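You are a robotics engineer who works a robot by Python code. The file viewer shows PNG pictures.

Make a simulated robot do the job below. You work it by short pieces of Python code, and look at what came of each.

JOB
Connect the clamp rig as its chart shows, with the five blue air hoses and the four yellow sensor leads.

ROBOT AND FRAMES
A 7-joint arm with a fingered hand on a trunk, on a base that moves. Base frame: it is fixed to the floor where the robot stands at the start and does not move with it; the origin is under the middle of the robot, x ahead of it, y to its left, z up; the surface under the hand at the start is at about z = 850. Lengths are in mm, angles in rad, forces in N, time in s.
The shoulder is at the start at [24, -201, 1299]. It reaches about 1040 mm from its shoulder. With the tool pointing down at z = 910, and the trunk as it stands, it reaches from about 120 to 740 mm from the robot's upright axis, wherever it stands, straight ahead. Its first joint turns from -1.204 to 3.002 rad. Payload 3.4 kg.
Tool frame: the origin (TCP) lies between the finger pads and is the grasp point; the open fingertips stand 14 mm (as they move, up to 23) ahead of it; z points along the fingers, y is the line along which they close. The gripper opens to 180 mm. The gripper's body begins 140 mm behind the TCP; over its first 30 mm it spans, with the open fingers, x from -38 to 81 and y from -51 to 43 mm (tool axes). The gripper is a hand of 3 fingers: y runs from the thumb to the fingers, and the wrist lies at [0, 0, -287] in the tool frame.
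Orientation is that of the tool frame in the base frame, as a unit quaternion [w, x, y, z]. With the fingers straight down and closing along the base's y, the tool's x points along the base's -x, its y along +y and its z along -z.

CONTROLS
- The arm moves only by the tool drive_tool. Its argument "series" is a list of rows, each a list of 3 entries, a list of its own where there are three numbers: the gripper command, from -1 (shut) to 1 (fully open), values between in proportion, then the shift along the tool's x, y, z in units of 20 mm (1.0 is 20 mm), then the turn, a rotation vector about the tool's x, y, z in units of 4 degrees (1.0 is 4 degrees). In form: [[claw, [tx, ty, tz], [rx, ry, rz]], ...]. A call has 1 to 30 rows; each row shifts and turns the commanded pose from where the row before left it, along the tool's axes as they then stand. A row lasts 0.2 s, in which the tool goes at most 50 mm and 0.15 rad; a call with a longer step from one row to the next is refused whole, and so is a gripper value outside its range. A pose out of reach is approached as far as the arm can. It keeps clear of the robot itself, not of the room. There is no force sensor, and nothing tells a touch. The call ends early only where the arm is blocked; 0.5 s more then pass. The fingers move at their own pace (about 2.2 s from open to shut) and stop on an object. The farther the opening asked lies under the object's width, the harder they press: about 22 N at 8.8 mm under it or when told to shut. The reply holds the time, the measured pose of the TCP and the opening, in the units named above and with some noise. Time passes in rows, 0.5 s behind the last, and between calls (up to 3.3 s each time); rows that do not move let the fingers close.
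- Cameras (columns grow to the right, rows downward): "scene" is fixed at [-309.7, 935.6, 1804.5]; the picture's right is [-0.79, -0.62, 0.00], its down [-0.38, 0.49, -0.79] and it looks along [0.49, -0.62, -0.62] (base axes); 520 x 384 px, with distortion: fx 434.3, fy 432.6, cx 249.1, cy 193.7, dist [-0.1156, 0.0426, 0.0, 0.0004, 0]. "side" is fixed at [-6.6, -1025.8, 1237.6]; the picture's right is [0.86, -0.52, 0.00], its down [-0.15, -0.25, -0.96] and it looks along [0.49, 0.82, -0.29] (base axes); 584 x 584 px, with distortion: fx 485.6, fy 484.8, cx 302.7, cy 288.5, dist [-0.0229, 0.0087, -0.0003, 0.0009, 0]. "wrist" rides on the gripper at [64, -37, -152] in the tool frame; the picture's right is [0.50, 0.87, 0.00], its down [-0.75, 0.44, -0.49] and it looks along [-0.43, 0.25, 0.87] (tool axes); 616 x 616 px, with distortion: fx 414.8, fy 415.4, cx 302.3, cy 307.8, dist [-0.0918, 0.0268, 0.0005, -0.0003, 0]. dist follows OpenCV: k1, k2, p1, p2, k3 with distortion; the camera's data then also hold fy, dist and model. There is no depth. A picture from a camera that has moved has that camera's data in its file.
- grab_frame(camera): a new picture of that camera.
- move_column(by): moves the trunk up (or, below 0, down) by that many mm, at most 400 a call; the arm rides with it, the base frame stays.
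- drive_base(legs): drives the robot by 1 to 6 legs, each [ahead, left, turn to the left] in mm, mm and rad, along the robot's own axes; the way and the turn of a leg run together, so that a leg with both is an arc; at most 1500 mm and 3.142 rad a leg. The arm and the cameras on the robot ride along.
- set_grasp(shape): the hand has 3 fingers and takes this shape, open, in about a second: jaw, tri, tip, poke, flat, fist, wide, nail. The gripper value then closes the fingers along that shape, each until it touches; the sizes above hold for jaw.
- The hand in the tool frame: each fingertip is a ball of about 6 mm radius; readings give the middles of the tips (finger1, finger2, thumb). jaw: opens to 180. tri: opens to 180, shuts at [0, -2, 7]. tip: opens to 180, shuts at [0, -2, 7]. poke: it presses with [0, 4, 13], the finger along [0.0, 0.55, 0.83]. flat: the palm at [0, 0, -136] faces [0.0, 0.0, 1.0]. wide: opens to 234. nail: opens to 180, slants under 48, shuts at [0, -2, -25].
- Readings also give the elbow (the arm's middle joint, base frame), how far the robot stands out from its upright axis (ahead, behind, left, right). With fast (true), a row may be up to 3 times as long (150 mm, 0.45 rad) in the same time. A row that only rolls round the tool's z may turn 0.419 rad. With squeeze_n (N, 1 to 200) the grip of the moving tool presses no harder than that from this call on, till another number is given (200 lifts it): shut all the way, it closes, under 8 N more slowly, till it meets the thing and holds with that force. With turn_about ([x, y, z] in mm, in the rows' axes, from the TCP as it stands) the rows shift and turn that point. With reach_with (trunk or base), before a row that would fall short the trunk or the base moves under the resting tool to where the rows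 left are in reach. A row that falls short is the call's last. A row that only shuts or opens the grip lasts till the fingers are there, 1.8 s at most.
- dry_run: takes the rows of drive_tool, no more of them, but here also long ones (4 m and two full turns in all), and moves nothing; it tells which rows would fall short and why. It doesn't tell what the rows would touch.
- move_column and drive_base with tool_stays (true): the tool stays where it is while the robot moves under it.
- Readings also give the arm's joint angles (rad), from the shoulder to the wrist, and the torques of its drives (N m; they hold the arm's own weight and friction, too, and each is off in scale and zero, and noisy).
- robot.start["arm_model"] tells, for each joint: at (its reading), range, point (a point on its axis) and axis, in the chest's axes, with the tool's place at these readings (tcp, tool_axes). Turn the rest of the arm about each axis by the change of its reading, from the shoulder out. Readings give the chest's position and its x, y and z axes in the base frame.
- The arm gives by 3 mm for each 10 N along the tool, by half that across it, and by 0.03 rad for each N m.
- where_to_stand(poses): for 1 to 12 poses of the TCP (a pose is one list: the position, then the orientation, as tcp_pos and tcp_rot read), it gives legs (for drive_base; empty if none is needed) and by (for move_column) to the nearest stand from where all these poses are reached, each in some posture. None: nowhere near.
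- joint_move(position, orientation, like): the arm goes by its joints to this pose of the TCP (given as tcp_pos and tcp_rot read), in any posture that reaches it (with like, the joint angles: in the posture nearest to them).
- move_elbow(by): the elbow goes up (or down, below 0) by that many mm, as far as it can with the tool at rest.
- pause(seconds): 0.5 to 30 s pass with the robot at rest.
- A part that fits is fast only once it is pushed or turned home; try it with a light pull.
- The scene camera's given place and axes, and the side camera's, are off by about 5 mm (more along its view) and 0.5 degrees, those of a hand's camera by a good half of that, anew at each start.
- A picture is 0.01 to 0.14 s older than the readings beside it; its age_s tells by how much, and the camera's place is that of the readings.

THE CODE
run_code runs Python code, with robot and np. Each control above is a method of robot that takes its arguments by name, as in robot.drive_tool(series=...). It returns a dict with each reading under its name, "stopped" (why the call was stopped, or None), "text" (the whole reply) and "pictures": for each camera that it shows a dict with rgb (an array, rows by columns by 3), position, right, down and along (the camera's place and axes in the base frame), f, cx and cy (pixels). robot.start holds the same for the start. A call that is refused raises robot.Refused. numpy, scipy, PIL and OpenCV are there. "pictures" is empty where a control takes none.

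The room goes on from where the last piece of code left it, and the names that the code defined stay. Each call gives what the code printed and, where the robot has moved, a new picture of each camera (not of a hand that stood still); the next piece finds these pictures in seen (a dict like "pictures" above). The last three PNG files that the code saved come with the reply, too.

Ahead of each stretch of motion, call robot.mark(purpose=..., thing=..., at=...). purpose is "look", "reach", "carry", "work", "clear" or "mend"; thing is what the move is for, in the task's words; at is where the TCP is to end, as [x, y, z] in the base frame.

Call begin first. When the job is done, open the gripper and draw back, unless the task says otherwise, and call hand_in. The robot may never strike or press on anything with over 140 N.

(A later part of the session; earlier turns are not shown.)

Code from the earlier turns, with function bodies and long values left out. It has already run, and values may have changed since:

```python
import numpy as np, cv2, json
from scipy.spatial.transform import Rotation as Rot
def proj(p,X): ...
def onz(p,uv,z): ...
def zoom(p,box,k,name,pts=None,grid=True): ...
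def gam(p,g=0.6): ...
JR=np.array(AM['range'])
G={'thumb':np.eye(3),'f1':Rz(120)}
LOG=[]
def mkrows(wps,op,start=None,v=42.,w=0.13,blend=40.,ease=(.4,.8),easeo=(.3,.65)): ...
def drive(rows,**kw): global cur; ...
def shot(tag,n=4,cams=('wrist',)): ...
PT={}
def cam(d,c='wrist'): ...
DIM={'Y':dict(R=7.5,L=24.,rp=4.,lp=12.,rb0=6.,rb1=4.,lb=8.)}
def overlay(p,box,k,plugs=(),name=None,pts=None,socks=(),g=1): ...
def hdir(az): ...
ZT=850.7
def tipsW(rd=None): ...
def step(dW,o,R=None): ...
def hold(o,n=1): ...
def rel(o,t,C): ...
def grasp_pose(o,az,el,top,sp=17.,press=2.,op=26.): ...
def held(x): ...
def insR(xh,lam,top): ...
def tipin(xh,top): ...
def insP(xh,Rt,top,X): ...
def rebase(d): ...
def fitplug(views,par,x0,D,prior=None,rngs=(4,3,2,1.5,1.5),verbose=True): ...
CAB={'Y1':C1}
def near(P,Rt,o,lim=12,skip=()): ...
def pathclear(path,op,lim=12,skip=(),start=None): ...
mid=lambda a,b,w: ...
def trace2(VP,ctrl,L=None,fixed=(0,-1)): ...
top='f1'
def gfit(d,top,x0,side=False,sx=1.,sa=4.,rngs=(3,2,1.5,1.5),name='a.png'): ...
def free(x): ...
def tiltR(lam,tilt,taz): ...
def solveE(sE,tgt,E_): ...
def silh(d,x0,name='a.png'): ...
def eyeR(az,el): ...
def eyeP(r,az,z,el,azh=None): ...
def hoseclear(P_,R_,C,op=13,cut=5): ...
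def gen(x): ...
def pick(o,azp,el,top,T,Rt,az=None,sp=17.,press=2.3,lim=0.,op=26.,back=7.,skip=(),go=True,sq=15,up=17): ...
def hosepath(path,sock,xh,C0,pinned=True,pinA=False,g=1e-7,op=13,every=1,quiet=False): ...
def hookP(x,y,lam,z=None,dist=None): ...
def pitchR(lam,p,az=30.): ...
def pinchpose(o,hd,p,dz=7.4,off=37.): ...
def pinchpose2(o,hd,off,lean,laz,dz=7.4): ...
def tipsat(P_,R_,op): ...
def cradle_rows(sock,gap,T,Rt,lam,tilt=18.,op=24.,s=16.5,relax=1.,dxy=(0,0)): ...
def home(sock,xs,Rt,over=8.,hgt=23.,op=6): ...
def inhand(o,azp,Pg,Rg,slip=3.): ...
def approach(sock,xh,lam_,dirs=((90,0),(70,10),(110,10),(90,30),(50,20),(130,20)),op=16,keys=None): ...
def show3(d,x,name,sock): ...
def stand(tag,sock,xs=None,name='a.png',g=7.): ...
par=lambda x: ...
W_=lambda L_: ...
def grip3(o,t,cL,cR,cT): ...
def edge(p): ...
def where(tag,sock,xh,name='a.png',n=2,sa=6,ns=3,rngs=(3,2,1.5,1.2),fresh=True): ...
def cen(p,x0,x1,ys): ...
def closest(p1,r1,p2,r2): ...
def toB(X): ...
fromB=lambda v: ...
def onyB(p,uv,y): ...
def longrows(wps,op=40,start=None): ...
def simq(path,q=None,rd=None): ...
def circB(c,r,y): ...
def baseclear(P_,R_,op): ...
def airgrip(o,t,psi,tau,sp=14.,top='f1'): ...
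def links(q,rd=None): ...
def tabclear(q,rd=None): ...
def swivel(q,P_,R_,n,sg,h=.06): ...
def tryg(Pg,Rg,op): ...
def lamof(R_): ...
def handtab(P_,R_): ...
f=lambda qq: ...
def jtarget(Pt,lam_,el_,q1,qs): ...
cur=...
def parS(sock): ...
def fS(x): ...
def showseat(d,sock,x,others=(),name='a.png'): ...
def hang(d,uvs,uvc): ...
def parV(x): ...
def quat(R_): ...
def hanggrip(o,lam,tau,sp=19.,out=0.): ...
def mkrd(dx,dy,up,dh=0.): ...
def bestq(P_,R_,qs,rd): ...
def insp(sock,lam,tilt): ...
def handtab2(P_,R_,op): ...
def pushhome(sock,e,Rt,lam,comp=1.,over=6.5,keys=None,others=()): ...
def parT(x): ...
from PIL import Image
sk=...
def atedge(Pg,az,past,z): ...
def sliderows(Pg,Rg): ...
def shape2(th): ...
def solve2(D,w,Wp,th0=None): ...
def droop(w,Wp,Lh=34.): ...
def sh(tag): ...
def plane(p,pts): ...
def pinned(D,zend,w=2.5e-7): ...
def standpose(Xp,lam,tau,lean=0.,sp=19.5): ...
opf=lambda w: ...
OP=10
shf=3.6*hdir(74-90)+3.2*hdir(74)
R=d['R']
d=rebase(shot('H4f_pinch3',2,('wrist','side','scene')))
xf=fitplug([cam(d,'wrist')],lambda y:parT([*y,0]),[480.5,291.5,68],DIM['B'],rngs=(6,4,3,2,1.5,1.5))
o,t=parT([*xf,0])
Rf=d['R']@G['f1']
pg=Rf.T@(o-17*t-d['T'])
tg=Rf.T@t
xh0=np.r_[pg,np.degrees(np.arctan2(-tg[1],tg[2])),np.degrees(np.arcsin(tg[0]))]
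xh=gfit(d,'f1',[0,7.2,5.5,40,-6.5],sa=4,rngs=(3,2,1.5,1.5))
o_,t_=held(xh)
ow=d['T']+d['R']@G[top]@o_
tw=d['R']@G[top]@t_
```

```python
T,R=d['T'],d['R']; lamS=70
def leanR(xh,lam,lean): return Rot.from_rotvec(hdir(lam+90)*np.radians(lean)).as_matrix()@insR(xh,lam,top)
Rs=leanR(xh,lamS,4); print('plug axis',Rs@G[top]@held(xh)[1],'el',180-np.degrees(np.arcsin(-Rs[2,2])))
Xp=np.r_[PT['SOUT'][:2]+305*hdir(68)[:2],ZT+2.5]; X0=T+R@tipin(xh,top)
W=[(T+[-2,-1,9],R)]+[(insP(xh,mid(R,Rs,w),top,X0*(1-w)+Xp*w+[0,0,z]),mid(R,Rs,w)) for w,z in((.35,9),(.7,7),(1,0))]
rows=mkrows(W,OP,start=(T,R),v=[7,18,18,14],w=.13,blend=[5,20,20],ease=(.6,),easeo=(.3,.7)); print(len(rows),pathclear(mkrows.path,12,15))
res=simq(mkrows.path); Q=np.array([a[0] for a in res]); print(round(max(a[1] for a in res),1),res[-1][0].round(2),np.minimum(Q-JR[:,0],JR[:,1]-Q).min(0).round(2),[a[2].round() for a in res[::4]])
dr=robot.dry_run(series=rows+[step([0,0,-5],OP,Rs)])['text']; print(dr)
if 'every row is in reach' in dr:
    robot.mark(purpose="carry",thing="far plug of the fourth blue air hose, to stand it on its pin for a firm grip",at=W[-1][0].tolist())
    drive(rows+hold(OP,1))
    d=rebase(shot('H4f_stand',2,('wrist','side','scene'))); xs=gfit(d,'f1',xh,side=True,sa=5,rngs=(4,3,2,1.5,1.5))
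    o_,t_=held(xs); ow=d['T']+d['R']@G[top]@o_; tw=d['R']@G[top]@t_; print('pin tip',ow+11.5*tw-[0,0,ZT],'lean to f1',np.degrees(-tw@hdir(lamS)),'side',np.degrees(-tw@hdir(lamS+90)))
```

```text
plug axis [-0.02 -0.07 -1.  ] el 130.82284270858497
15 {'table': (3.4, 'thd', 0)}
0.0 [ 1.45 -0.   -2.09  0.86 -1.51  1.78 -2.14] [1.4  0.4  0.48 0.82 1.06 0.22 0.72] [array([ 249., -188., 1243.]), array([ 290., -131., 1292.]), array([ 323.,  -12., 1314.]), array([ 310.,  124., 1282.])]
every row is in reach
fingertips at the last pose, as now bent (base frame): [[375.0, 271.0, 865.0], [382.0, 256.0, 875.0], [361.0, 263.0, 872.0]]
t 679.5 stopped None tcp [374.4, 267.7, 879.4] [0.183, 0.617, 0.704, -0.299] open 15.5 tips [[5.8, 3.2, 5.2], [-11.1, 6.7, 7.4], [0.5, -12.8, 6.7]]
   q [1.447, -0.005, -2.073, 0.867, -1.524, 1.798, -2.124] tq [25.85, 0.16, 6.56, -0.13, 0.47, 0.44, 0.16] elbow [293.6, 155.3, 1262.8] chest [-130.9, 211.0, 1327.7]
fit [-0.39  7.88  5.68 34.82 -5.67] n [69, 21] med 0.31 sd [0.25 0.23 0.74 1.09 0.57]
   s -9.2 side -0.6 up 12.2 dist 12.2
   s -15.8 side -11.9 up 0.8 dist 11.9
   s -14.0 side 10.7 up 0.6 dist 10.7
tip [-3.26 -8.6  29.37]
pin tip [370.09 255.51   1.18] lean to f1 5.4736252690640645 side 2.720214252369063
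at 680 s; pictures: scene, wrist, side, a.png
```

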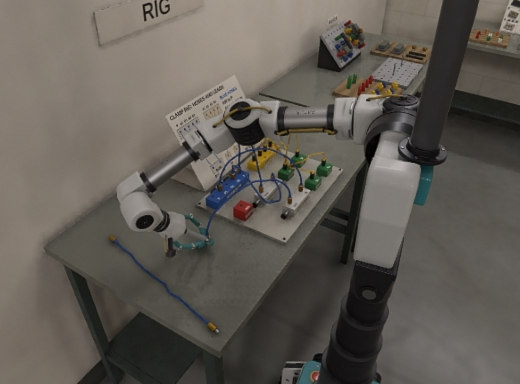

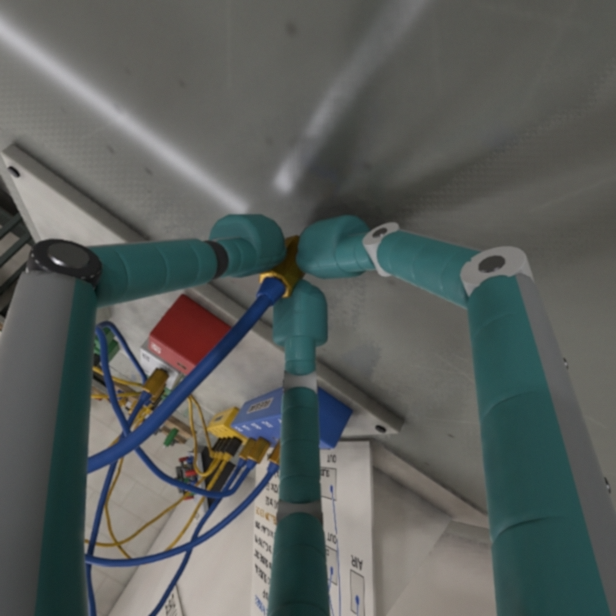

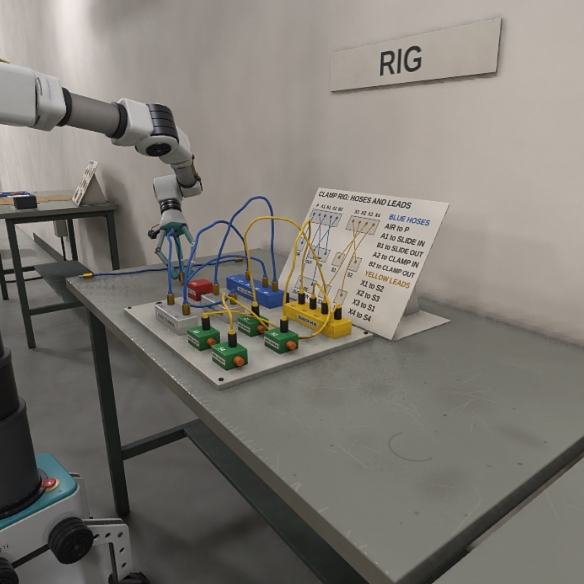

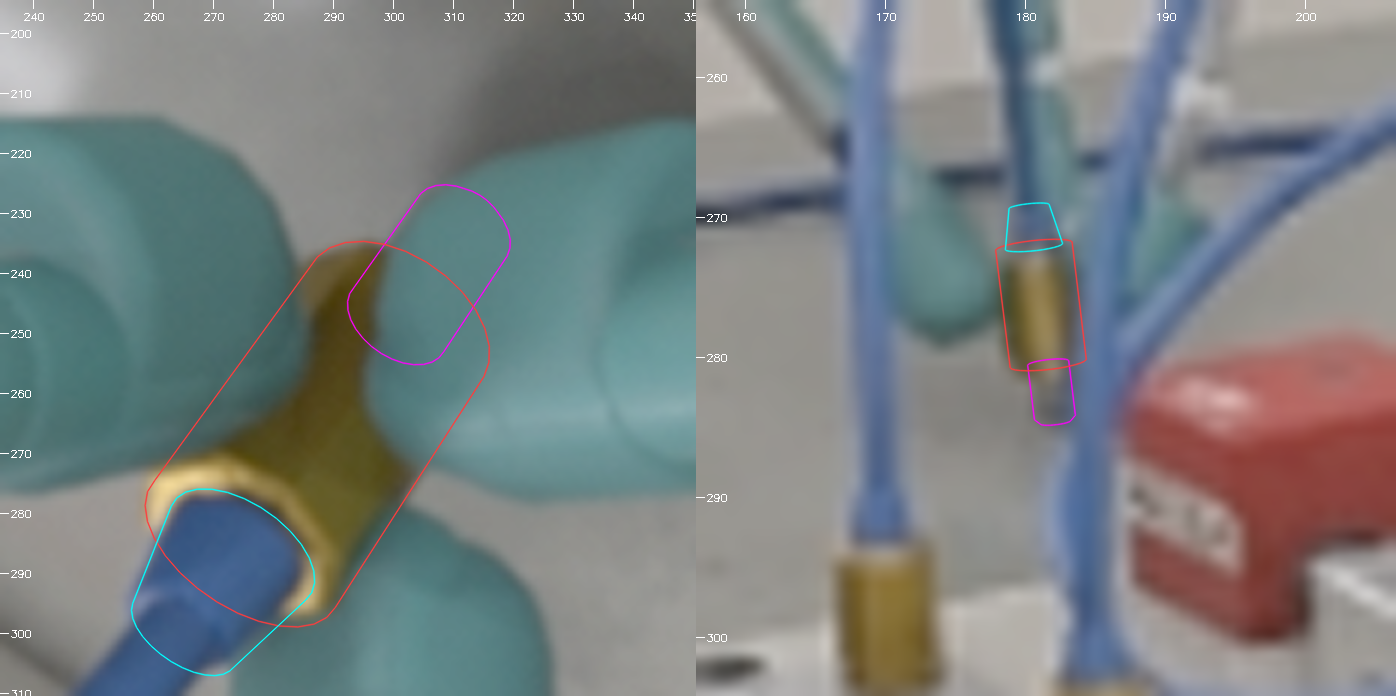

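```python
R=d['R']; u=-hdir(lamS)
robot.mark(purpose="reach",thing="far plug of the fourth blue air hose, standing on its pin",at=(d['T']+u*5.5).tolist())
drive([step([0,0,-1.6],OP,R),step([0,0,0],OP,R),step(u*3,21,R),step(u*2.5+[0,0,1.],21,R)])
d=rebase(shot('H4f_lean',2,('wrist','side','scene'))); xs2=gfit(d,'f1',[0,1.5,6.5,27,-3],side=True,sx=2,sa=10,rngs=(7,5,4,3,2,1.5,1.5))
o_,t_=held(xs2); ow=d['T']+d['R']@G[top]@o_; tw=d['R']@G[top]@t_; print('pin tip',ow+11.5*tw-[0,0,ZT],'lean to f1',np.degrees(-tw@hdir(lamS)),'side',np.degrees(-tw@hdir(lamS+90)))
```

```text
t 680.9 stopped None tcp [371.2, 262.3, 879.6] [0.183, 0.617, 0.704, -0.299] open 21.6 tips [[10.1, 6.3, 6.4], [-13.5, 8.0, 7.7], [-0.2, -15.5, 7.8]]
   q [1.45, 0.01, -2.073, 0.895, -1.525, 1.794, -2.112] tq [25.53, 0.23, 6.94, -0.85, 0.54, 0.51, 0.08] elbow [299.1, 147.3, 1265.8] chest [-131.0, 210.9, 1327.7]
fit [-1.58 11.05  6.99 44.74 -3.31] n [78, 20] med 0.10 sd [0.31 0.23 0.82 1.55 0.68]
   s -1.4 side -1.8 up 16.9 dist 17.0
   s -15.0 side -15.2 up 2.9 dist 15.5
   s -13.5 side 11.6 up 0.9 dist 11.7
tip [-3.26 -9.33 27.55]
pin tip [368.23 251.75   1.81] lean to f1 -4.456247978190536 side 4.977760255821016
at 681 s; pictures: scene, wrist, side, a.png
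```

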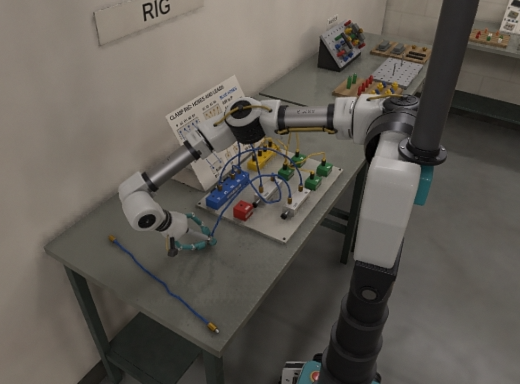

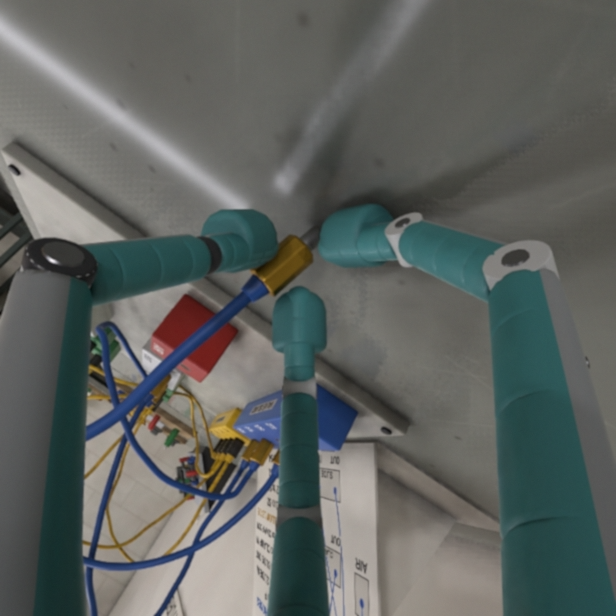

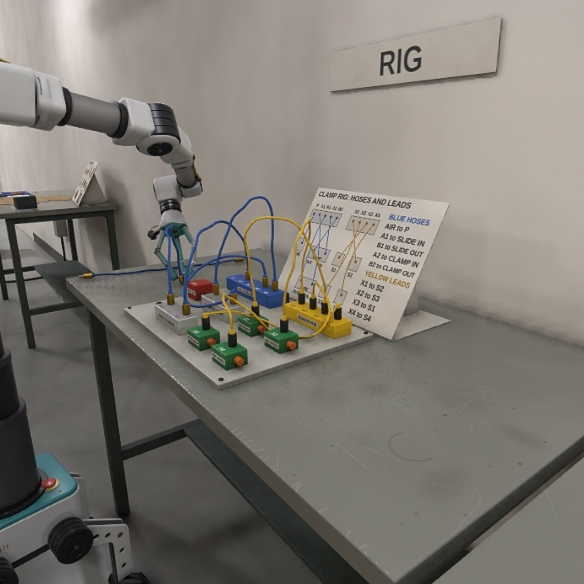

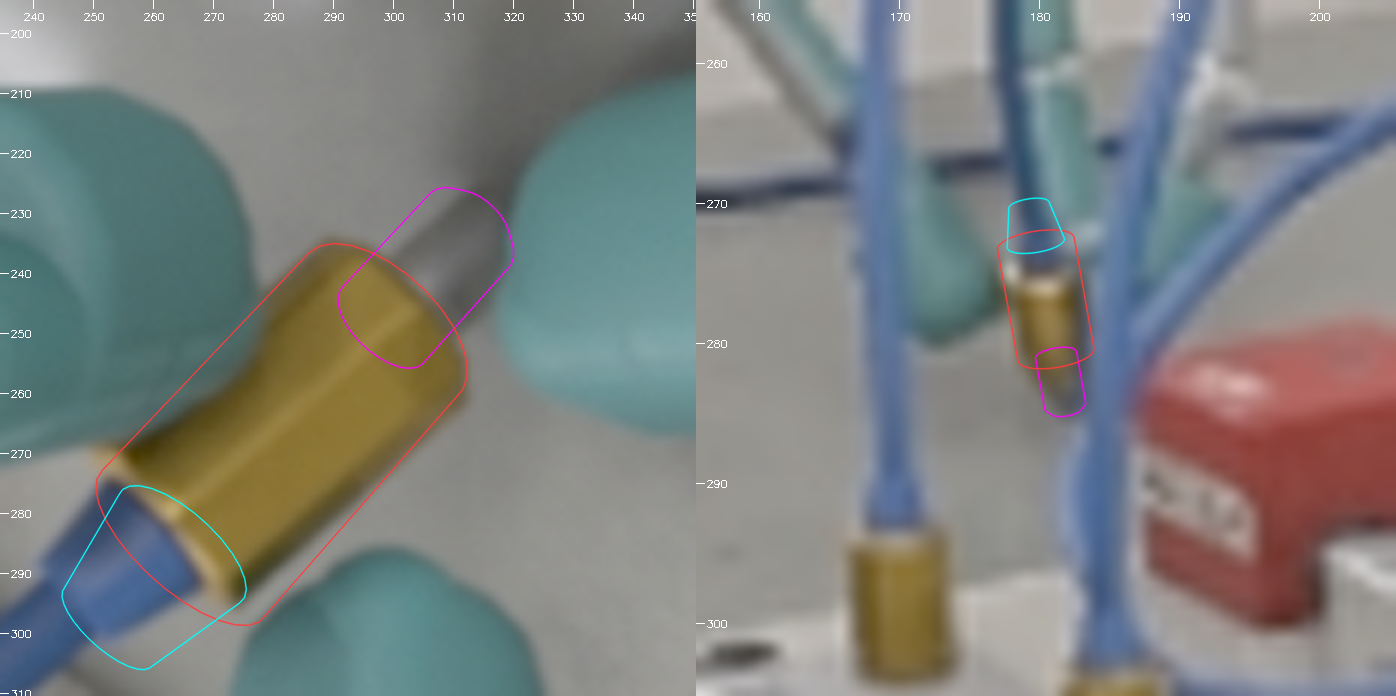

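```python
d=rebase(shot('H4f_lean2',5,('wrist','side','scene'))); pw,ps,pc_=cam(d,'wrist'),cam(d,'side'),cam(d,'scene')
def parP(x):
    "a plug standing on its pin: tip x, y, lean along lamS, lean to the left"
    up=np.array([0,0,1.])+np.tan(np.radians(x[2]))*hdir(lamS)+np.tan(np.radians(x[3]))*hdir(lamS+90); up/=np.linalg.norm(up); return np.r_[x[:2],ZT+x[4]+3.7*np.hypot(*up[:2])]+11.5*up,-up
x0=np.array([370,254,-18,8,0.]); xs=fitplug([pw,ps],parP,x0,DIM['B'],prior=lambda y:(y-x0)/[3,3,15,10,1.],rngs=(6,5,4,3,2,1.5,1.5)); o,t=parP(xs); C=d['T']+np.array(cur['fingertips'])@d['R'].T; rel(o,t,C)
print('tips from the pin: along, left, up',np.c_[(C[:,:2]-xs[:2])@hdir(lamS)[:2],(C[:,:2]-xs[:2])@hdir(lamS+90)[:2],C[:,2]-ZT])
a=overlay(pw,(230,210,330,315),7,[(o,t,DIM['B'])],g=.7); b=overlay(ps,(168,262,194,290),26,[(o,t,DIM['B'])],g=.7); c=overlay(pc_,(200,228,222,256),26,[(o,t,DIM['B'])],g=.65); Image.fromarray(np.hstack([a[:728],b[:728],c[:728]])).save('a.png')
```

```text
fit [370.03 257.   -23.62   3.32   0.33] n [138, 20] med 0.22 sd [0.2  0.82 1.7  0.79 0.34]
   s 2.5 side -0.7 up 15.2 dist 15.2
   s -15.5 side -14.0 up 7.4 dist 15.8
   s -13.6 side 12.6 up 3.0 dist 13.0
tips from the pin: along, left, up [[ 10.15  -1.52  16.16]
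 [ -5.5  -13.11  29.65]
 [ -6.02  13.61  25.8 ]]
at 681 s; pictures: a.png
```

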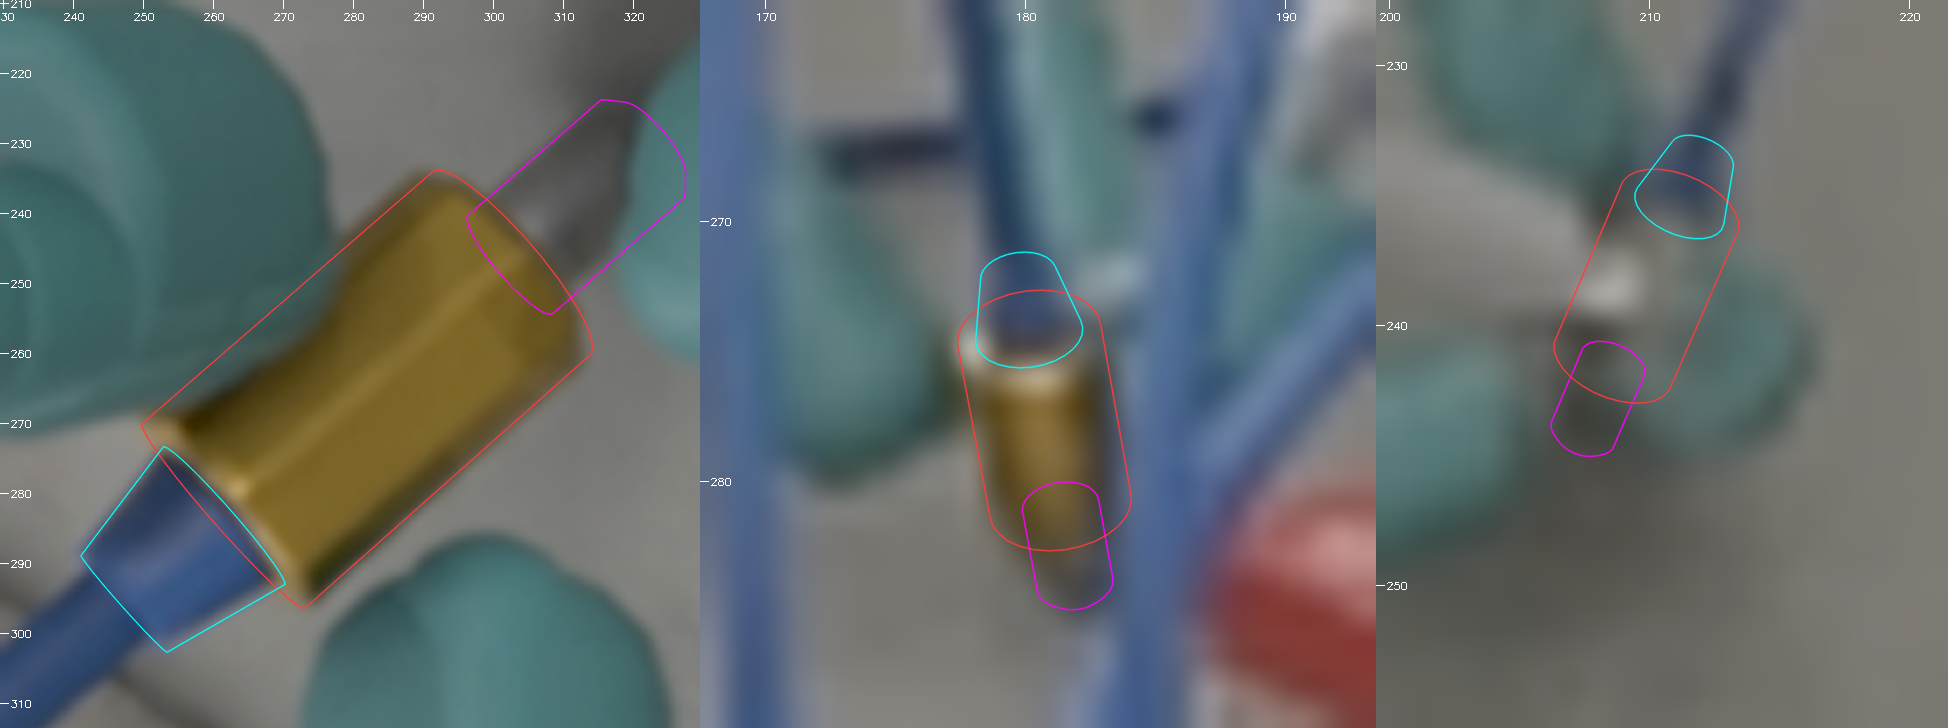

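```python
rows_=[]
for i,l in enumerate(LOG):
    if 'fingertips' not in l: continue
    f=np.array(l['fingertips']); r=np.hypot(f[:,0],f[:,1]); rows_.append((i,l['time_s'],l['opening'],*r.round(1)))
A=np.array(rows_)
for j in range(1,len(A)):
    asym0=A[j-1,3:].max()-A[j-1,3:].min()
    if asym0>2.8 and A[j,3:].mean()>A[j-1,3:].mean()+1.2 and A[j,2]<45: print(A[j-1,1:],'->',A[j,1:])
```

```text
[10.5  0.1  3.7  6.6  4.3] -> [13.1 17.5  7.1 12.4 10.7]
[50.8 20.9  3.2 13.8 11.9] -> [53.3 42.2 27.9 27.9 27.2]
[73.4 17.6  4.1 14.  12.8] -> [75.4 39.2 24.5 26.1 25.4]
[85.6 17.8  6.6 13.7 12.7] -> [90.8 12.3 10.7 15.7 12.8]
[97.9 15.2  5.2 14.5 12.4] -> [99.8 12.1  6.8 16.  13.3]
[99.8 12.1  6.8 16.  13.3] -> [102.2  25.6  19.3  20.   20.2]
[121.2  20.8   6.   12.8  11.6] -> [123.2  40.1  26.2  25.7  25.4]
[134.6  16.2   6.1  13.7  12.8] -> [140.   12.2  10.5  15.   12.4]
[146.    8.1   2.2   8.1  10.5] -> [148.4  26.   19.   19.8  18.9]
[151.7   9.    8.4   6.3   9.5] -> [154.2  33.2  22.2  22.8  22.5]
[171.2  10.9   1.7   8.1   9.1] -> [174.1  25.9  19.4  19.8  19.2]
[195.7  20.4   3.2  12.3  12.7] -> [197.7  39.2  26.2  25.4  26.1]
[227.4  20.7   3.3  12.5  12.8] -> [229.5  39.9  27.1  25.6  26. ]
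[238.3  20.    4.4  11.2  14.4] -> [243.   12.9  12.4  12.8  11.8]
[250.4   3.6   9.1   1.7   8.5] -> [252.2   0.   25.5  32.5  18.5]
[373.7  21.9  10.   11.9  16.7] -> [378.1  36.3  24.7  25.2  24.9]
[385.8  17.8   7.9  10.1  17.1] -> [389.6  37.3  24.3  23.9  23.8]
[402.9  20.6   4.6  13.1  13. ] -> [404.8  26.5   9.1  14.4  15.4]
[405.9  21.6   6.4  11.5  13. ] -> [407.4  37.3  25.1  25.4  25.2]
[411.4  13.5  13.6  10.3  10.8] -> [413.4  37.2  24.2  24.5  24.5]
[429.8  14.1   3.9  13.4  10.6] -> [432.7  33.7  21.8  23.4  22. ]
[474.1  23.2  11.5  11.2  15.5] -> [475.8  29.8  19.9  20.9  21.1]
[531.1  18.8   8.3  10.3  11.8] -> [534.9  30.2  21.7  23.4  22.2]
[568.7  15.5   6.1  11.7  11.9] -> [570.3  25.4  11.   16.9  18. ]
[570.3  25.4  11.   16.9  18. ] -> [571.2  37.6  24.   24.2  24.9]
[649.7  19.    8.2  12.1  12.7] -> [652.1  32.5  22.2  22.3  21.6]
[657.8   0.    8.9   8.7   2. ] -> [660.2  29.1  20.6  20.1  20.6]
[679.5  15.5   6.6  13.   12.8] -> [680.9  21.6  11.9  15.7  15.5]
at 681 s; pictures: none, as the robot has not moved
```

```python
def seeplug(tag,x0,sd=(3,3,15,8,1.5),name='a.png'):
    d=rebase(shot(tag,3,('wrist','side','scene'))); pw,ps,pc_=cam(d,'wrist'),cam(d,'side'),cam(d,'scene'); best=None
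    for dl in(0,-14,14,-28,28):
        x1=np.array(x0,float)+[0,0,dl,0,0]; x=fitplug([pw,ps],parP,x1,DIM['B'],prior=lambda y:(y-x1)/sd,rngs=(5,4,3,2,1.5,1.5),verbose=False); sc=fitplug.n[0]
        print(dl,x.round(1),fitplug.n,round(fitplug.med,2))
        if best is None or sc>best[0]: best=(sc,x)
    xs=best[1]; o,t=parP(xs); C=d['T']+np.array(cur['fingertips'])@d['R'].T; print(xs); rel(o,t,C)
    print('tips from the pin',np.c_[(C[:,:2]-xs[:2])@hdir(lamS)[:2],(C[:,:2]-xs[:2])@hdir(lamS+90)[:2],C[:,2]-ZT].round(1).tolist())
    a=overlay(pw,(235,205,345,310),7,[(o,t,DIM['B'])],g=.7); b=overlay(ps,(168,262,194,290),26,[(o,t,DIM['B'])],g=.7); Image.fromarray(np.hstack([a[:728],b[:728]])).save(name); return d,xs
R=d['R']; u=hdir(lamS)
robot.mark(purpose="mend",thing="far plug of the fourth blue air hose, leaning outward on its pin",at=(d['T']+u*15).tolist())
drive([step(u*a+[0,0,z],21,R) for a,z in((2.5,.8),(4.5,1.),(5,.4),(3,0))])
d,xs=seeplug('H4f_lean3',[370,256,12,3,0])
```

```text
t 682.4 stopped None tcp [375.5, 275.5, 880.2] [0.183, 0.617, 0.704, -0.299] open 21.0 tips [[15.4, 7.8, 7.7], [-13.5, 8.0, 7.7], [-0.4, -16.7, 6.6]]
   q [1.44, -0.031, -2.072, 0.82, -1.524, 1.806, -2.147] tq [25.59, -0.61, 6.19, -0.75, 0.43, 0.42, 0.1] elbow [289.1, 164.6, 1259.2] chest [-130.9, 211.0, 1327.7]
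0 [370.  255.9  13.8   1.3  -0. ] [3, 2] 0.0
-14 [369.7 256.   -3.8   4.2   0. ] [2, 2] 0.0
14 [368.5 255.2  18.9   2.    0.5] [8, 3] 0.0
-28 [369.7 256.1 -15.8   4.5   0. ] [1, 2] 0.0
28 [369.9 256.1  42.9   2.8  -0. ] [2, 0] 0.0
[368.52 255.22  18.95   2.     0.47]
   s -9.3 side -1.1 up 24.9 dist 24.9
   s -19.9 side -15.1 up 1.9 dist 15.2
   s -18.2 side 12.8 up 0.9 dist 12.9
tips from the pin [[30.2, -1.8, 13.4], [11.4, -14.1, 31.5], [11.0, 13.8, 28.9]]
at 684 s; pictures: scene, wrist, side, a.png
```

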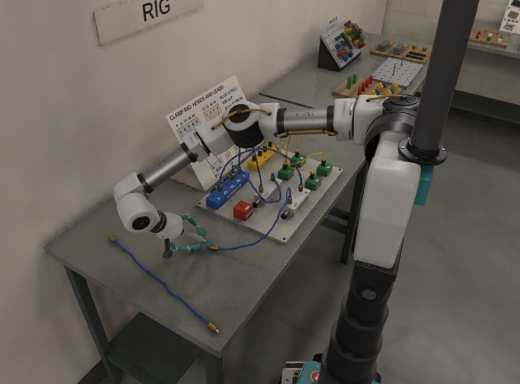

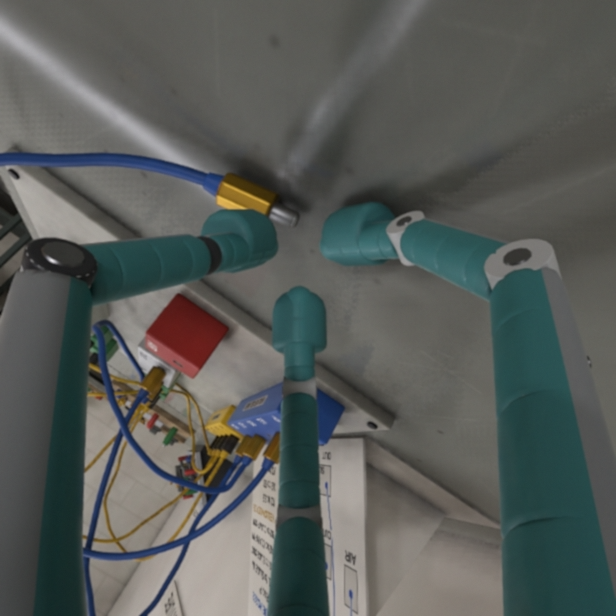

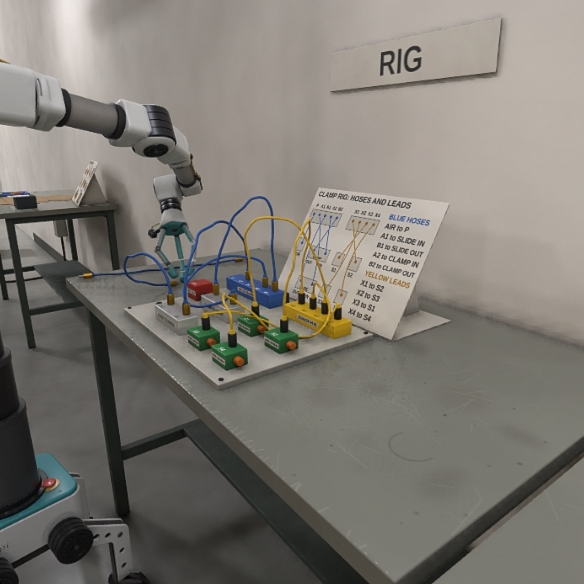

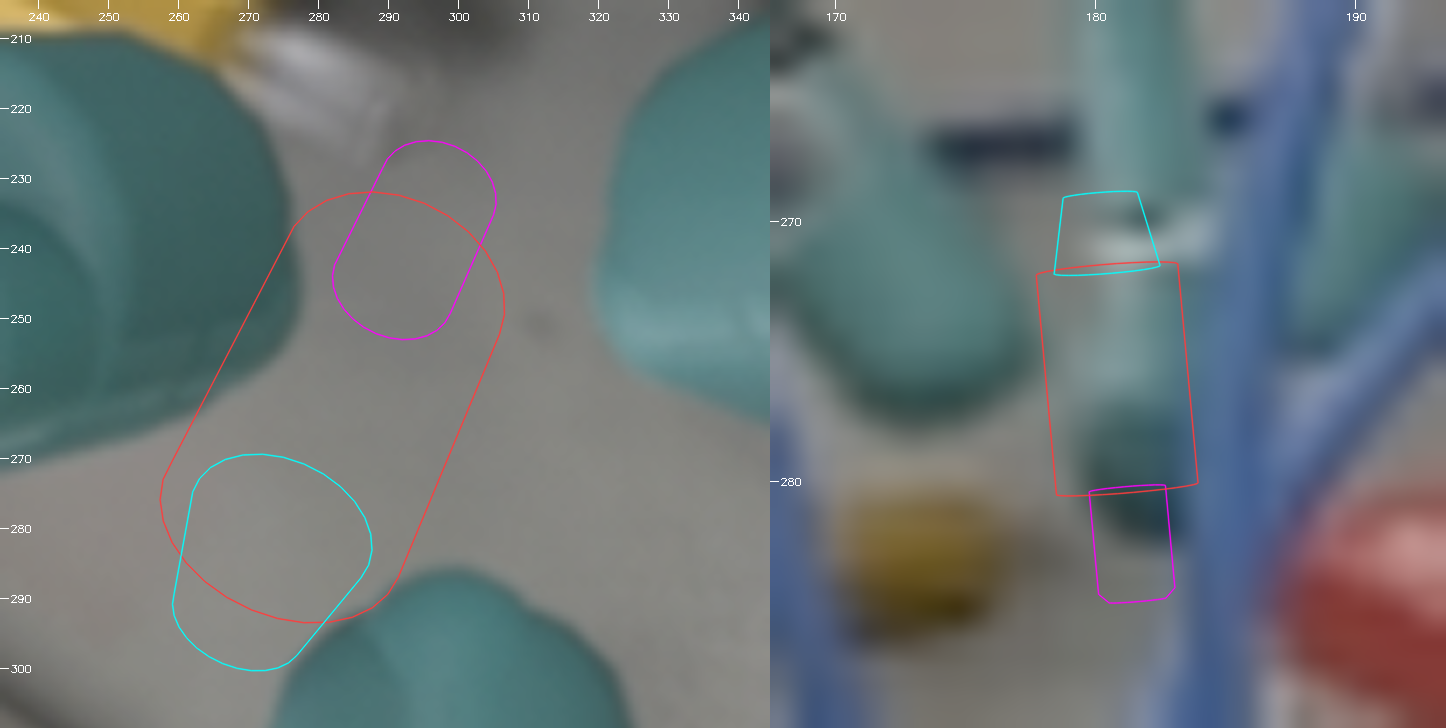

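```python
pw,ps,pc_=cam(d,'wrist'),cam(d,'side'),cam(d,'scene')
g=onz(pw,[(272,203),(222,187)],858); az_=np.degrees(np.arctan2(*(g[0]-g[1])[[1,0]])); print(g,az_)
xf=fitplug([pw,pc_,ps],lambda y:parT([*y,0]),[*g[0][:2],az_],DIM['B'],rngs=(6,4,3,2,1.5,1.5)); o,t=parT([*xf,0])
overlay(pw,(180,150,320,250),6,[(o,t,DIM['B'])],'b.png',g=.7)
Image.fromarray(np.hstack([zoom(gam(pc_,.65),(190,165,320,265),8,None),zoom(gam(ps,.8),(90,225,200,325),8,None)])).save('a.png')
xq=np.array([0,7.5,5.5,35,-5.])
for sk,lams in(('B1',(36,46,56,66)),('P',(60,80,100))):
  for lam in lams:
    Ri=insR(xq,lam,top); Pd=insP(xq,Ri,top,PT[sk]-[0,0,4]); q_,m,j,e=bestq(Pd,Ri,[1.45,.4,-1.9,1,-1.5,1.8,-2.1],cur)
    Pc,Rc=hanggrip(PT[sk]+[0,0,7.5],lam,24,17.5)
    print(sk,lam,m,j,round(e,1),{k:v[0] for k,v in near(Pd,Ri,13,16).items()},'| open',{k:v[0] for k,v in near(Pc,Rc,27,10).items()})
```

```text
[[351.24 267.37 858.  ]
 [329.51 251.95 858.  ]] 35.362275792555145
fit [352.49 261.47  25.09] n [73, 16, 18] med 0.10 sd [0.14 0.25 1.11]
B1 36 0.25 6 0.1 {'~H3': -0.4, 'man': 5.8, 'plugA1': 8.8, '~H2': 14.7, 'plugA2': 15.3} | open {'~H2': 0.6, 'plugA2': 3.8, '~H3': 6.3, 'man': 7.2}
B1 46 0.29 6 0.0 {'~H3': 4.5, 'man': 5.8, 'plugA1': 11.9} | open {'~H2': 6.0, 'plugA2': 6.1, 'man': 7.2, '~H3': 8.0}
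B1 56 0.33 6 0.0 {'man': 5.8, '~H3': 9.2, 'plugA1': 12.9} | open {'~H3': 6.1, 'man': 7.2, 'plugA2': 8.7}
B1 66 0.37 6 0.0 {'man': 5.8, 'plugA1': 6.9, '~H3': 13.8} | open {'~H3': 3.9, 'plugA1': 6.1, 'man': 7.2}
P 60 0.32 6 0.0 {'man': 5.8} | open {'man': 7.2, 'plugA1': 9.7}
P 80 0.39 6 0.0 {'man': 5.8} | open {'man': 7.2}
P 100 0.41 7 0.0 {'man': 5.8} | open {'man': 7.2}
at 684 s; pictures: b.png, a.png
```

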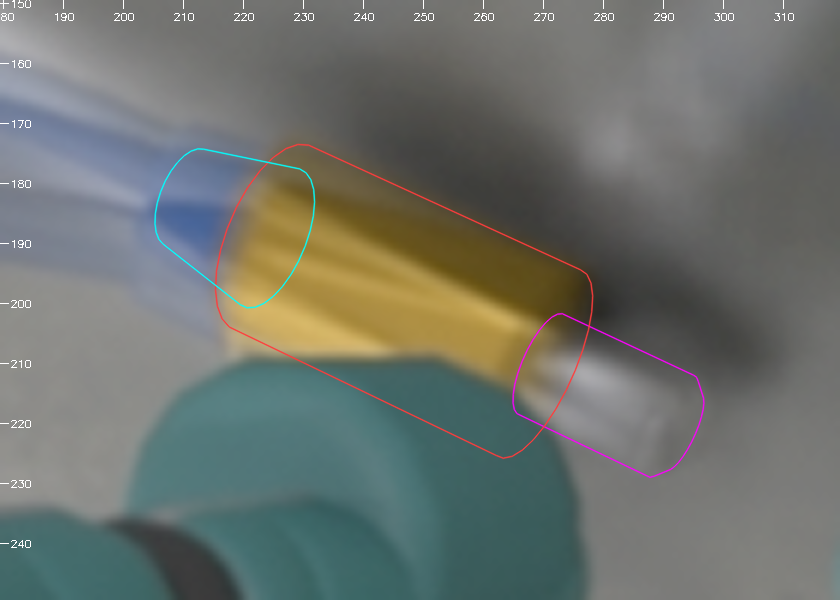

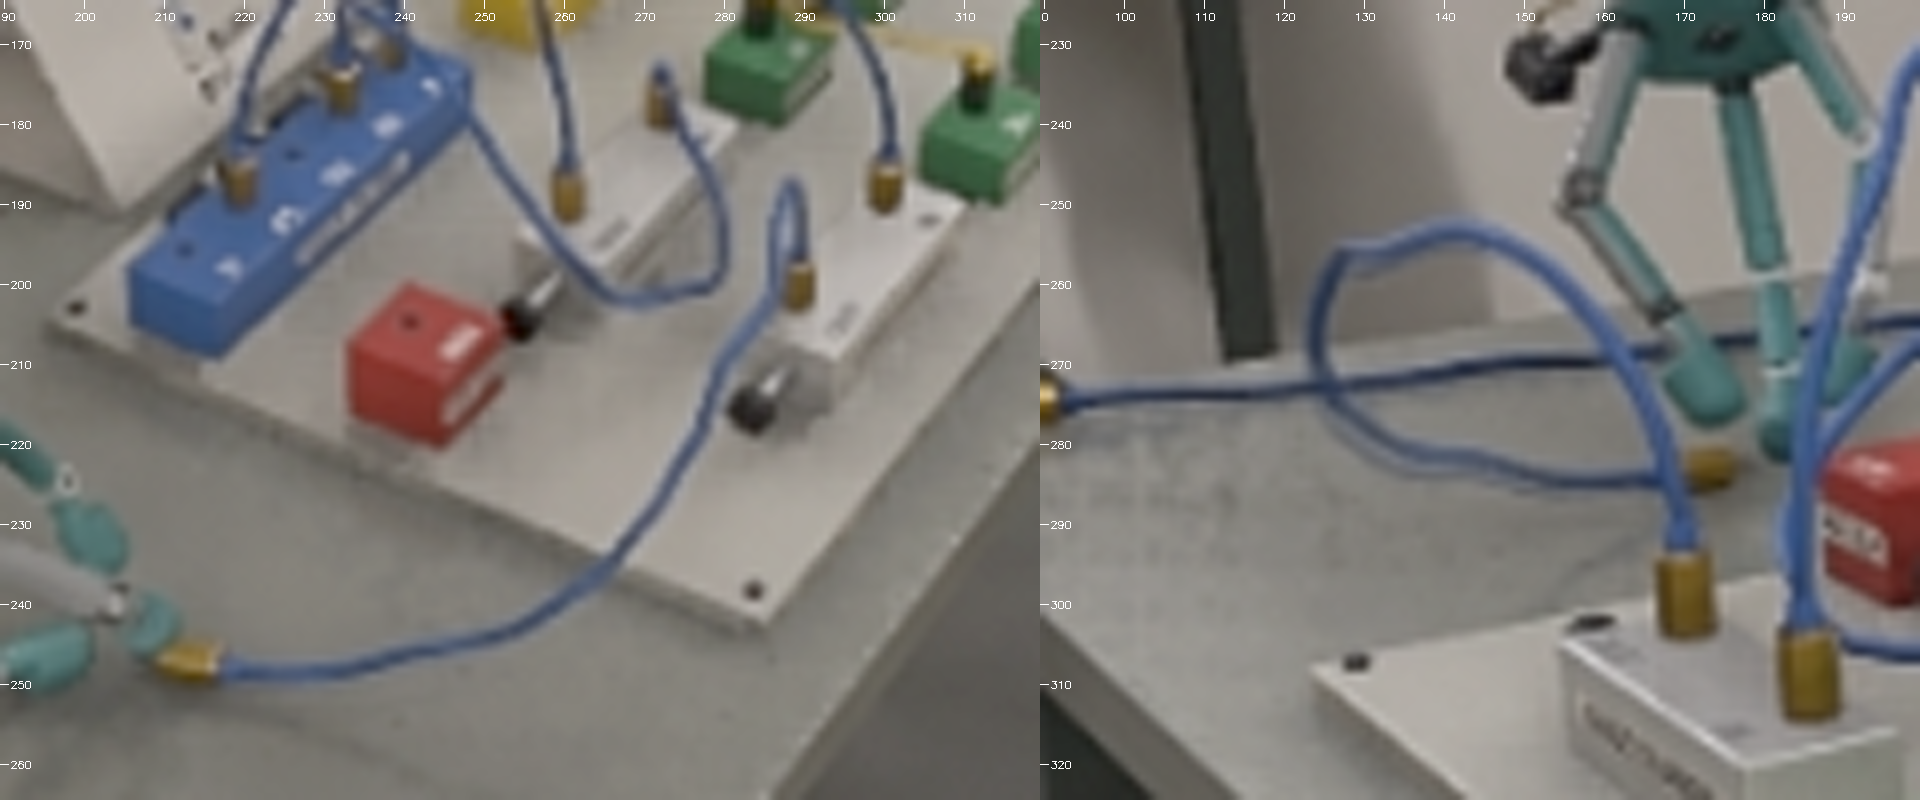

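```python
d=rebase(shot('H4f_fell',4,('wrist','side','scene'))); pw,ps,pc_=cam(d,'wrist'),cam(d,'side'),cam(d,'scene'); T,R=d['T'],d['R']
xf=fitplug([pw,pc_,ps],lambda y:parT([*y,0]),xf,DIM['B'],rngs=(8,6,4,3,2,1.5,1.5)); o,t=parT([*xf,0]); o[2]=858.2
overlay(pw,(180,150,320,250),6,[(o,t,DIM['B'])],'b.png',g=.7)
C_=[(289.5,194),(288,187.5),(286,195),(286,202),(280,210),(276.5,220),(270,230),(263,237.5),(254,243),(242,246.5),(230,248.5),(220,248.3)]
S_=[(169.5,287),(166,274),(160,263),(151,255.5),(142,253.3),(132,256),(126.5,258),(124,268),(127,276),(135,281),(147,283),(158,285),(166,284.5)]
CAB['H4']=trace2([(pc_,C_),(ps,S_)],[PT['SOUT']+[0,0,31.6],(245,-10,975),(215,25,985),(195,80,955),(200,140,915),(235,190,885),(280,225,868),o-31.6*t],L=425); print(CAB['H4'][::10].round())
Image.fromarray(np.hstack([zoom(gam(pc_,.65),(190,165,320,265),8,None,proj(pc_,CAB['H4'][::3])),zoom(gam(ps,.8),(90,225,200,325),8,None,proj(ps,CAB['H4'][::3]))])).save('a.png')
for el in(38,41):
    Pg,Rg=grasp_pose(o,xf[2],el,top,sp=18,press=2); q_,m,j,e=bestq(Pg,Rg,[1.2,1.,-1.7,1.9,-2.3,.5,-1.4],cur); print(el,Pg,near(Pg,Rg,26,40,skip=('table',)),q_.round(2),m,j)
```

```text
fit [352.37 262.02  25.31] n [103, 16, 18] med 0.14 sd [0.12 0.2  0.74]
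length 427.0 cost 37
[[258. -24. 928.]
 [258. -12. 962.]
 [248.  10. 986.]
 [232.  38. 998.]
 [217.  70. 995.]
 [206. 102. 982.]
 [201. 133. 963.]
 [203. 161. 941.]
 [215. 183. 916.]
 [236. 203. 895.]
 [263. 222. 880.]
 [295. 238. 869.]]
38 [335.24 253.92 866.5 ] {'~H4': (2.4, 'palm')} [ 0.03  0.72 -0.65  2.32 -3.19  1.14 -1.26] -0.33 5
41 [335.71 254.15 866.46] {'~H4': (9.5, 'palm')} [ 0.79  0.88 -1.46  2.31 -3.11  1.29 -0.71] -0.25 5
at 684 s; pictures: b.png, a.png
```

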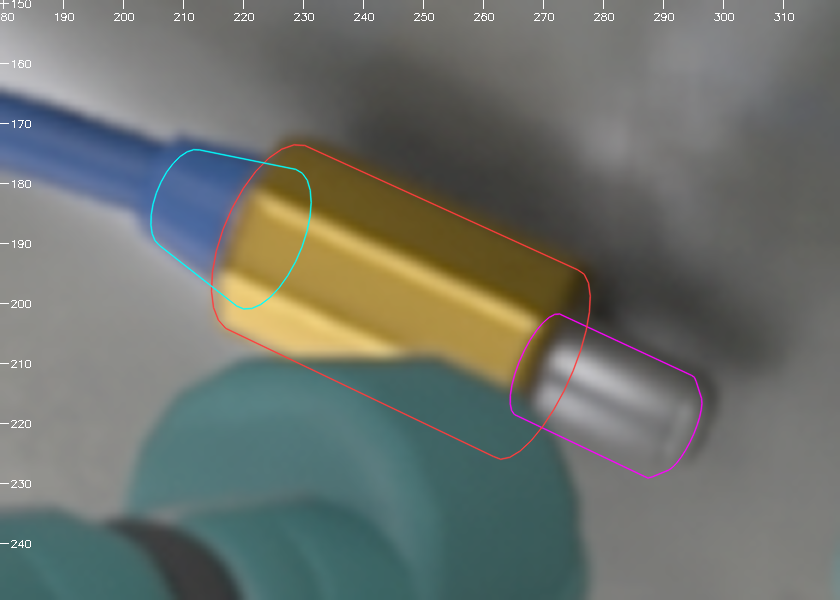

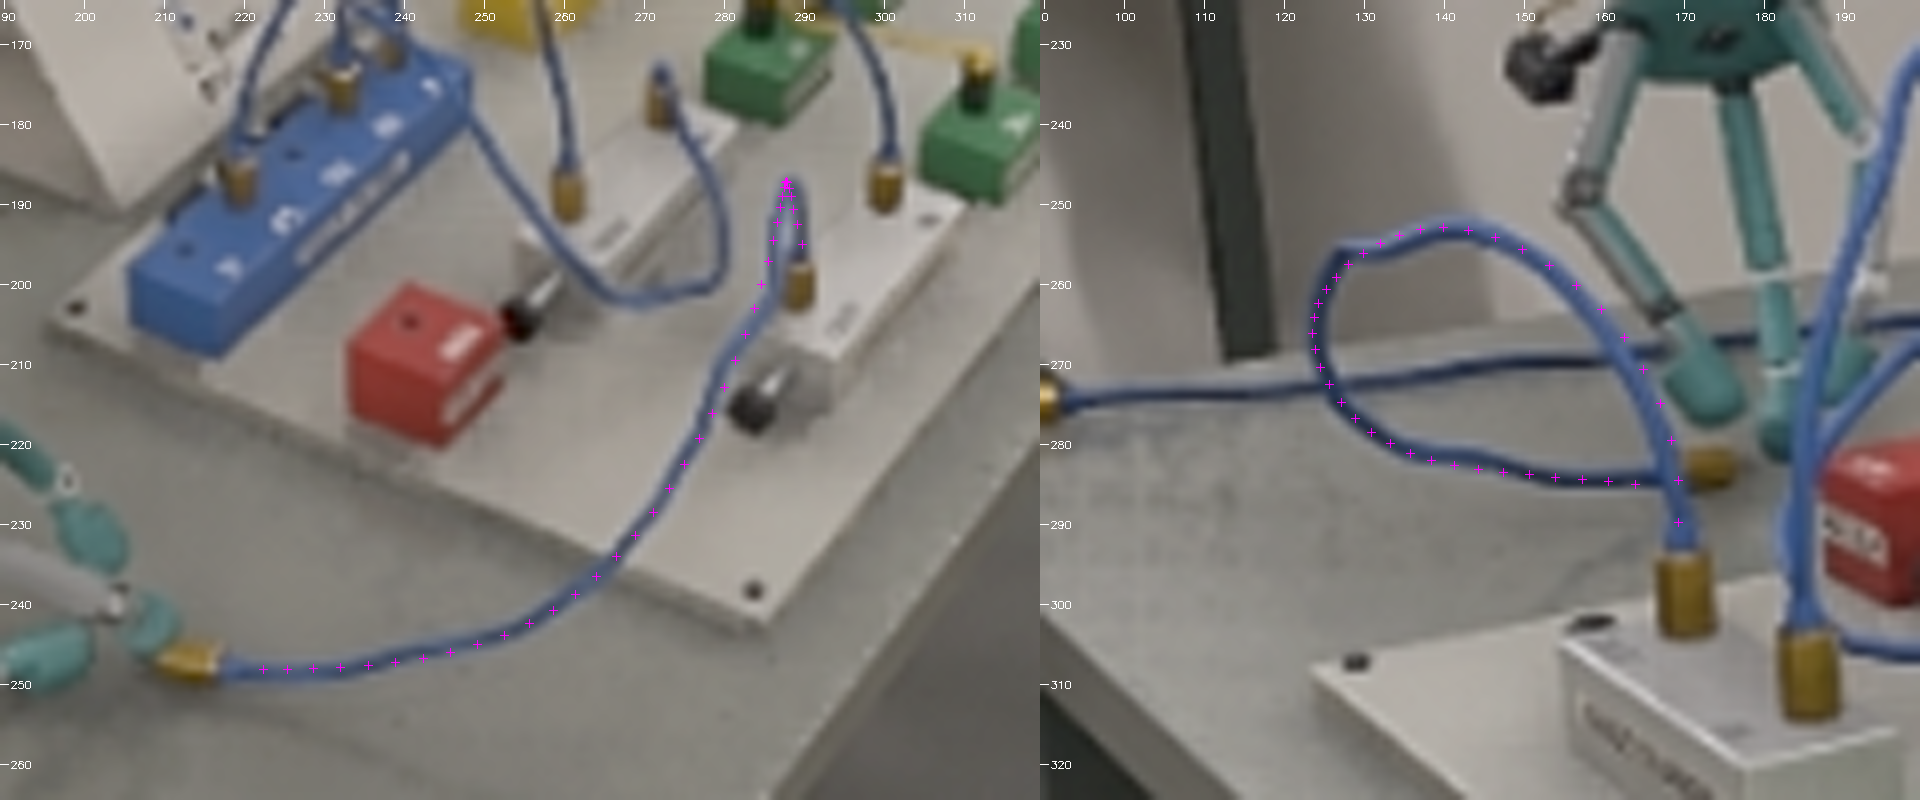

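```python
print(cur['robot x, y, heading'],cur['chest position'],cur['trunk travel left (down, up)'])
def pinchpose(azh,el):
    oo=o-18*hdir(xf[2])+18*hdir(azh); return grasp_pose(oo,azh,el,top,sp=18,press=2)
RiB=insR(xq,56,top); PB=insP(xq,RiB,top,PT['B1']-[0,0,4]); PBh=PB+[10,40,115]
for dx,dy,up,dh in[(0,0,0,0),(0,0,60,0),(0,0,100,0),(-60,0,0,0),(-60,60,0,0),(0,80,0,0),(-40,100,0,0),(0,0,0,.3),(0,0,0,-.3),(-60,-60,0,0),(0,140,0,0),(-100,0,0,0)]:
    rd=mkrd(dx,dy,up,dh); out=[]
    for azh,el in((25,40),(33,42),(38,45)):
        q_,m,j,e=bestq(*pinchpose(azh,el),[1.2,1.,-1.7,1.9,-2.3,.5,-1.4],rd); out.append('p%d %.2f(j%d)%s'%(azh,m,j,'' if e<2 else ' E%.0f'%e))
    for nm,P_ in(('B1',PB),('B1h',PBh)):
        q_,m,j,e=bestq(P_,RiB,[1.45,.4,-1.9,1,-1.5,1.8,-2.1],rd); out.append('%s %.2f(j%d)%s'%(nm,m,j,'' if e<2 else ' E%.0f'%e))
    print((dx,dy,up,dh),' | '.join(out))
```

```text
[-136.1, 213.7, 0.273] [-130.9, 211.0, 1327.7] [-433.0, 110.0]
(0, 0, 0, 0) p25 -0.28(j5) | p33 -0.09(j5) | p38 0.03(j5) | B1 0.33(j6) | B1h 0.19(j6)
(0, 0, 60, 0) p25 -0.38(j5) | p33 -0.21(j5) | p38 -0.05(j5) | B1 0.39(j6) | B1h 0.26(j6)
(0, 0, 100, 0) p25 -0.31(j5) | p33 -0.27(j5) | p38 -0.07(j5) | B1 0.43(j6) | B1h 0.29(j6)
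(-60, 0, 0, 0) p25 -0.17(j5) | p33 -0.01(j5) | p38 0.19(j5) | B1 0.30(j6) | B1h 0.14(j6)
(-60, 60, 0, 0) p25 -0.11(j5) | p33 0.22(j5) | p38 0.28(j5) | B1 0.30(j7) | B1h 0.18(j6)
(0, 80, 0, 0) p25 -0.12(j5) | p33 0.06(j5) | p38 0.21(j5) | B1 0.36(j6) | B1h 0.22(j6)
(-40, 100, 0, 0) p25 -0.16(j5) | p33 0.23(j5) | p38 0.33(j5) | B1 0.36(j6) | B1h 0.21(j6)
(0, 0, 0, 0.3) p25 -0.36(j5) | p33 -0.21(j5) | p38 -0.16(j5) | B1 0.34(j6) | B1h 0.18(j6)
(0, 0, 0, -0.3) p25 -0.18(j5) | p33 0.02(j5) | p38 0.16(j5) | B1 0.28(j6) | B1h 0.13(j6)
(-60, -60, 0, 0) p25 -0.11(j5) | p33 -0.05(j5) | p38 0.10(j5) | B1 0.13(j4) | B1h 0.05(j4) E3
(0, 140, 0, 0) p25 0.11(j5) | p33 0.29(j4) | p38 0.30(j4) | B1 0.38(j6) | B1h 0.23(j6)
(-100, 0, 0, 0) p25 -0.10(j5) | p33 0.12(j5) | p38 0.26(j5) | B1 -0.03(j4) E16 | B1h -0.00(j4) E17
at 684 s; pictures: none, as the robot has not moved
```

```python
for dx,dy,up,dh in[(0,0,-60,0),(0,0,-120,0),(0,0,-180,0),(-40,0,-100,0),(-50,30,-60,0),(-50,50,0,0)]:
    rd=mkrd(dx,dy,up,dh); out=[]
    for azh,el in((25,40),(30,41),(35,43)):
        q_,m,j,e=bestq(*pinchpose(azh,el),[1.2,1.,-1.7,1.9,-2.3,.5,-1.4],rd); out.append('p%d %.2f(j%d)%s'%(azh,m,j,'' if e<2 else ' E%.0f'%e))
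    for nm,P_ in(('B1',PB),('B1h',PBh)):
        q_,m,j,e=bestq(P_,RiB,[1.45,.4,-1.9,1,-1.5,1.8,-2.1],rd); out.append('%s %.2f(j%d)%s'%(nm,m,j,'' if e<2 else ' E%.0f'%e))
    print((dx,dy,up,dh),' | '.join(out))
for azh,el in((25,40),(30,42),(35,43)):
    Pg,Rg=pinchpose(azh,el); Pp=Pg-8*hdir(azh)+[0,0,24]
    W=[(T+[-2,2,16],mid(R,Rg,.1)),((T+Pp)/2+[0,0,24],mid(R,Rg,.55)),(Pp,Rg),(Pg,Rg)]
    rows=mkrows(W,28,start=(T,R),v=[14,20,20,10],w=.14,blend=[8,20,10]); res=simq(mkrows.path); print(azh,el,len(rows),res[-1][0].round(2),round(max(a[1] for a in res),1),robot.dry_run(series=rows)['text'][:260])
```

```text
(0, 0, -60, 0) p25 -0.14(j5) | p30 -0.06(j5) | p35 0.07(j5) | B1 0.27(j6) | B1h 0.13(j6)
(0, 0, -120, 0) p25 0.02(j4) | p30 0.03(j4) | p35 0.06(j4) | B1 0.21(j6) | B1h 0.06(j6)
(0, 0, -180, 0) p25 -0.03(j4) | p30 -0.02(j4) | p35 0.02(j4) | B1 0.14(j6) | B1h -0.02(j6)
(-40, 0, -100, 0) p25 0.04(j5) | p30 0.10(j5) | p35 0.19(j4) | B1 0.21(j6) | B1h 0.05(j6)
(-50, 30, -60, 0) p25 -0.04(j5) | p30 0.06(j5) | p35 0.22(j5) | B1 0.26(j6) | B1h 0.10(j6)
(-50, 50, 0, 0) p25 -0.12(j5) | p30 -0.04(j5) | p35 0.23(j5) | B1 0.33(j6) | B1h 0.18(j6)
25 40 16 [ 1.73  0.15 -2.56  2.26 -2.85  1.39  0.4 ] 18.4 every row is in reach
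fingertips at the last pose, as now bent (base frame): [[350.0, 262.0, 875.0], [342.0, 242.0, 856.0], [329.0, 268.0, 855.0]]
30 42 16 [-0.38 -0.39  0.23  2.26 -2.85  1.12 -2.85] 4.0 would fall short: row 13, 14 (row 13: joint 5 at its end (1 is at the shoulder); short by 6.0 mm and 0.07 rad; another posture of the arm reaches the last pose; with reach_with the robot looks for a place from which the rows are in reach)
fingertips at the las
35 43 16 [-0.13  0.59 -0.32  2.26 -2.85  1.07 -1.79] 0.1 would fall short: row 13 (row 13: joint 5 at its end (1 is at the shoulder); short by 4.0 mm and 0.052 rad; another posture of the arm reaches the last pose; with reach_with the robot looks for a place from which the rows are in reach)
fingertips at the last p
at 684 s; pictures: scene, wrist, side
```

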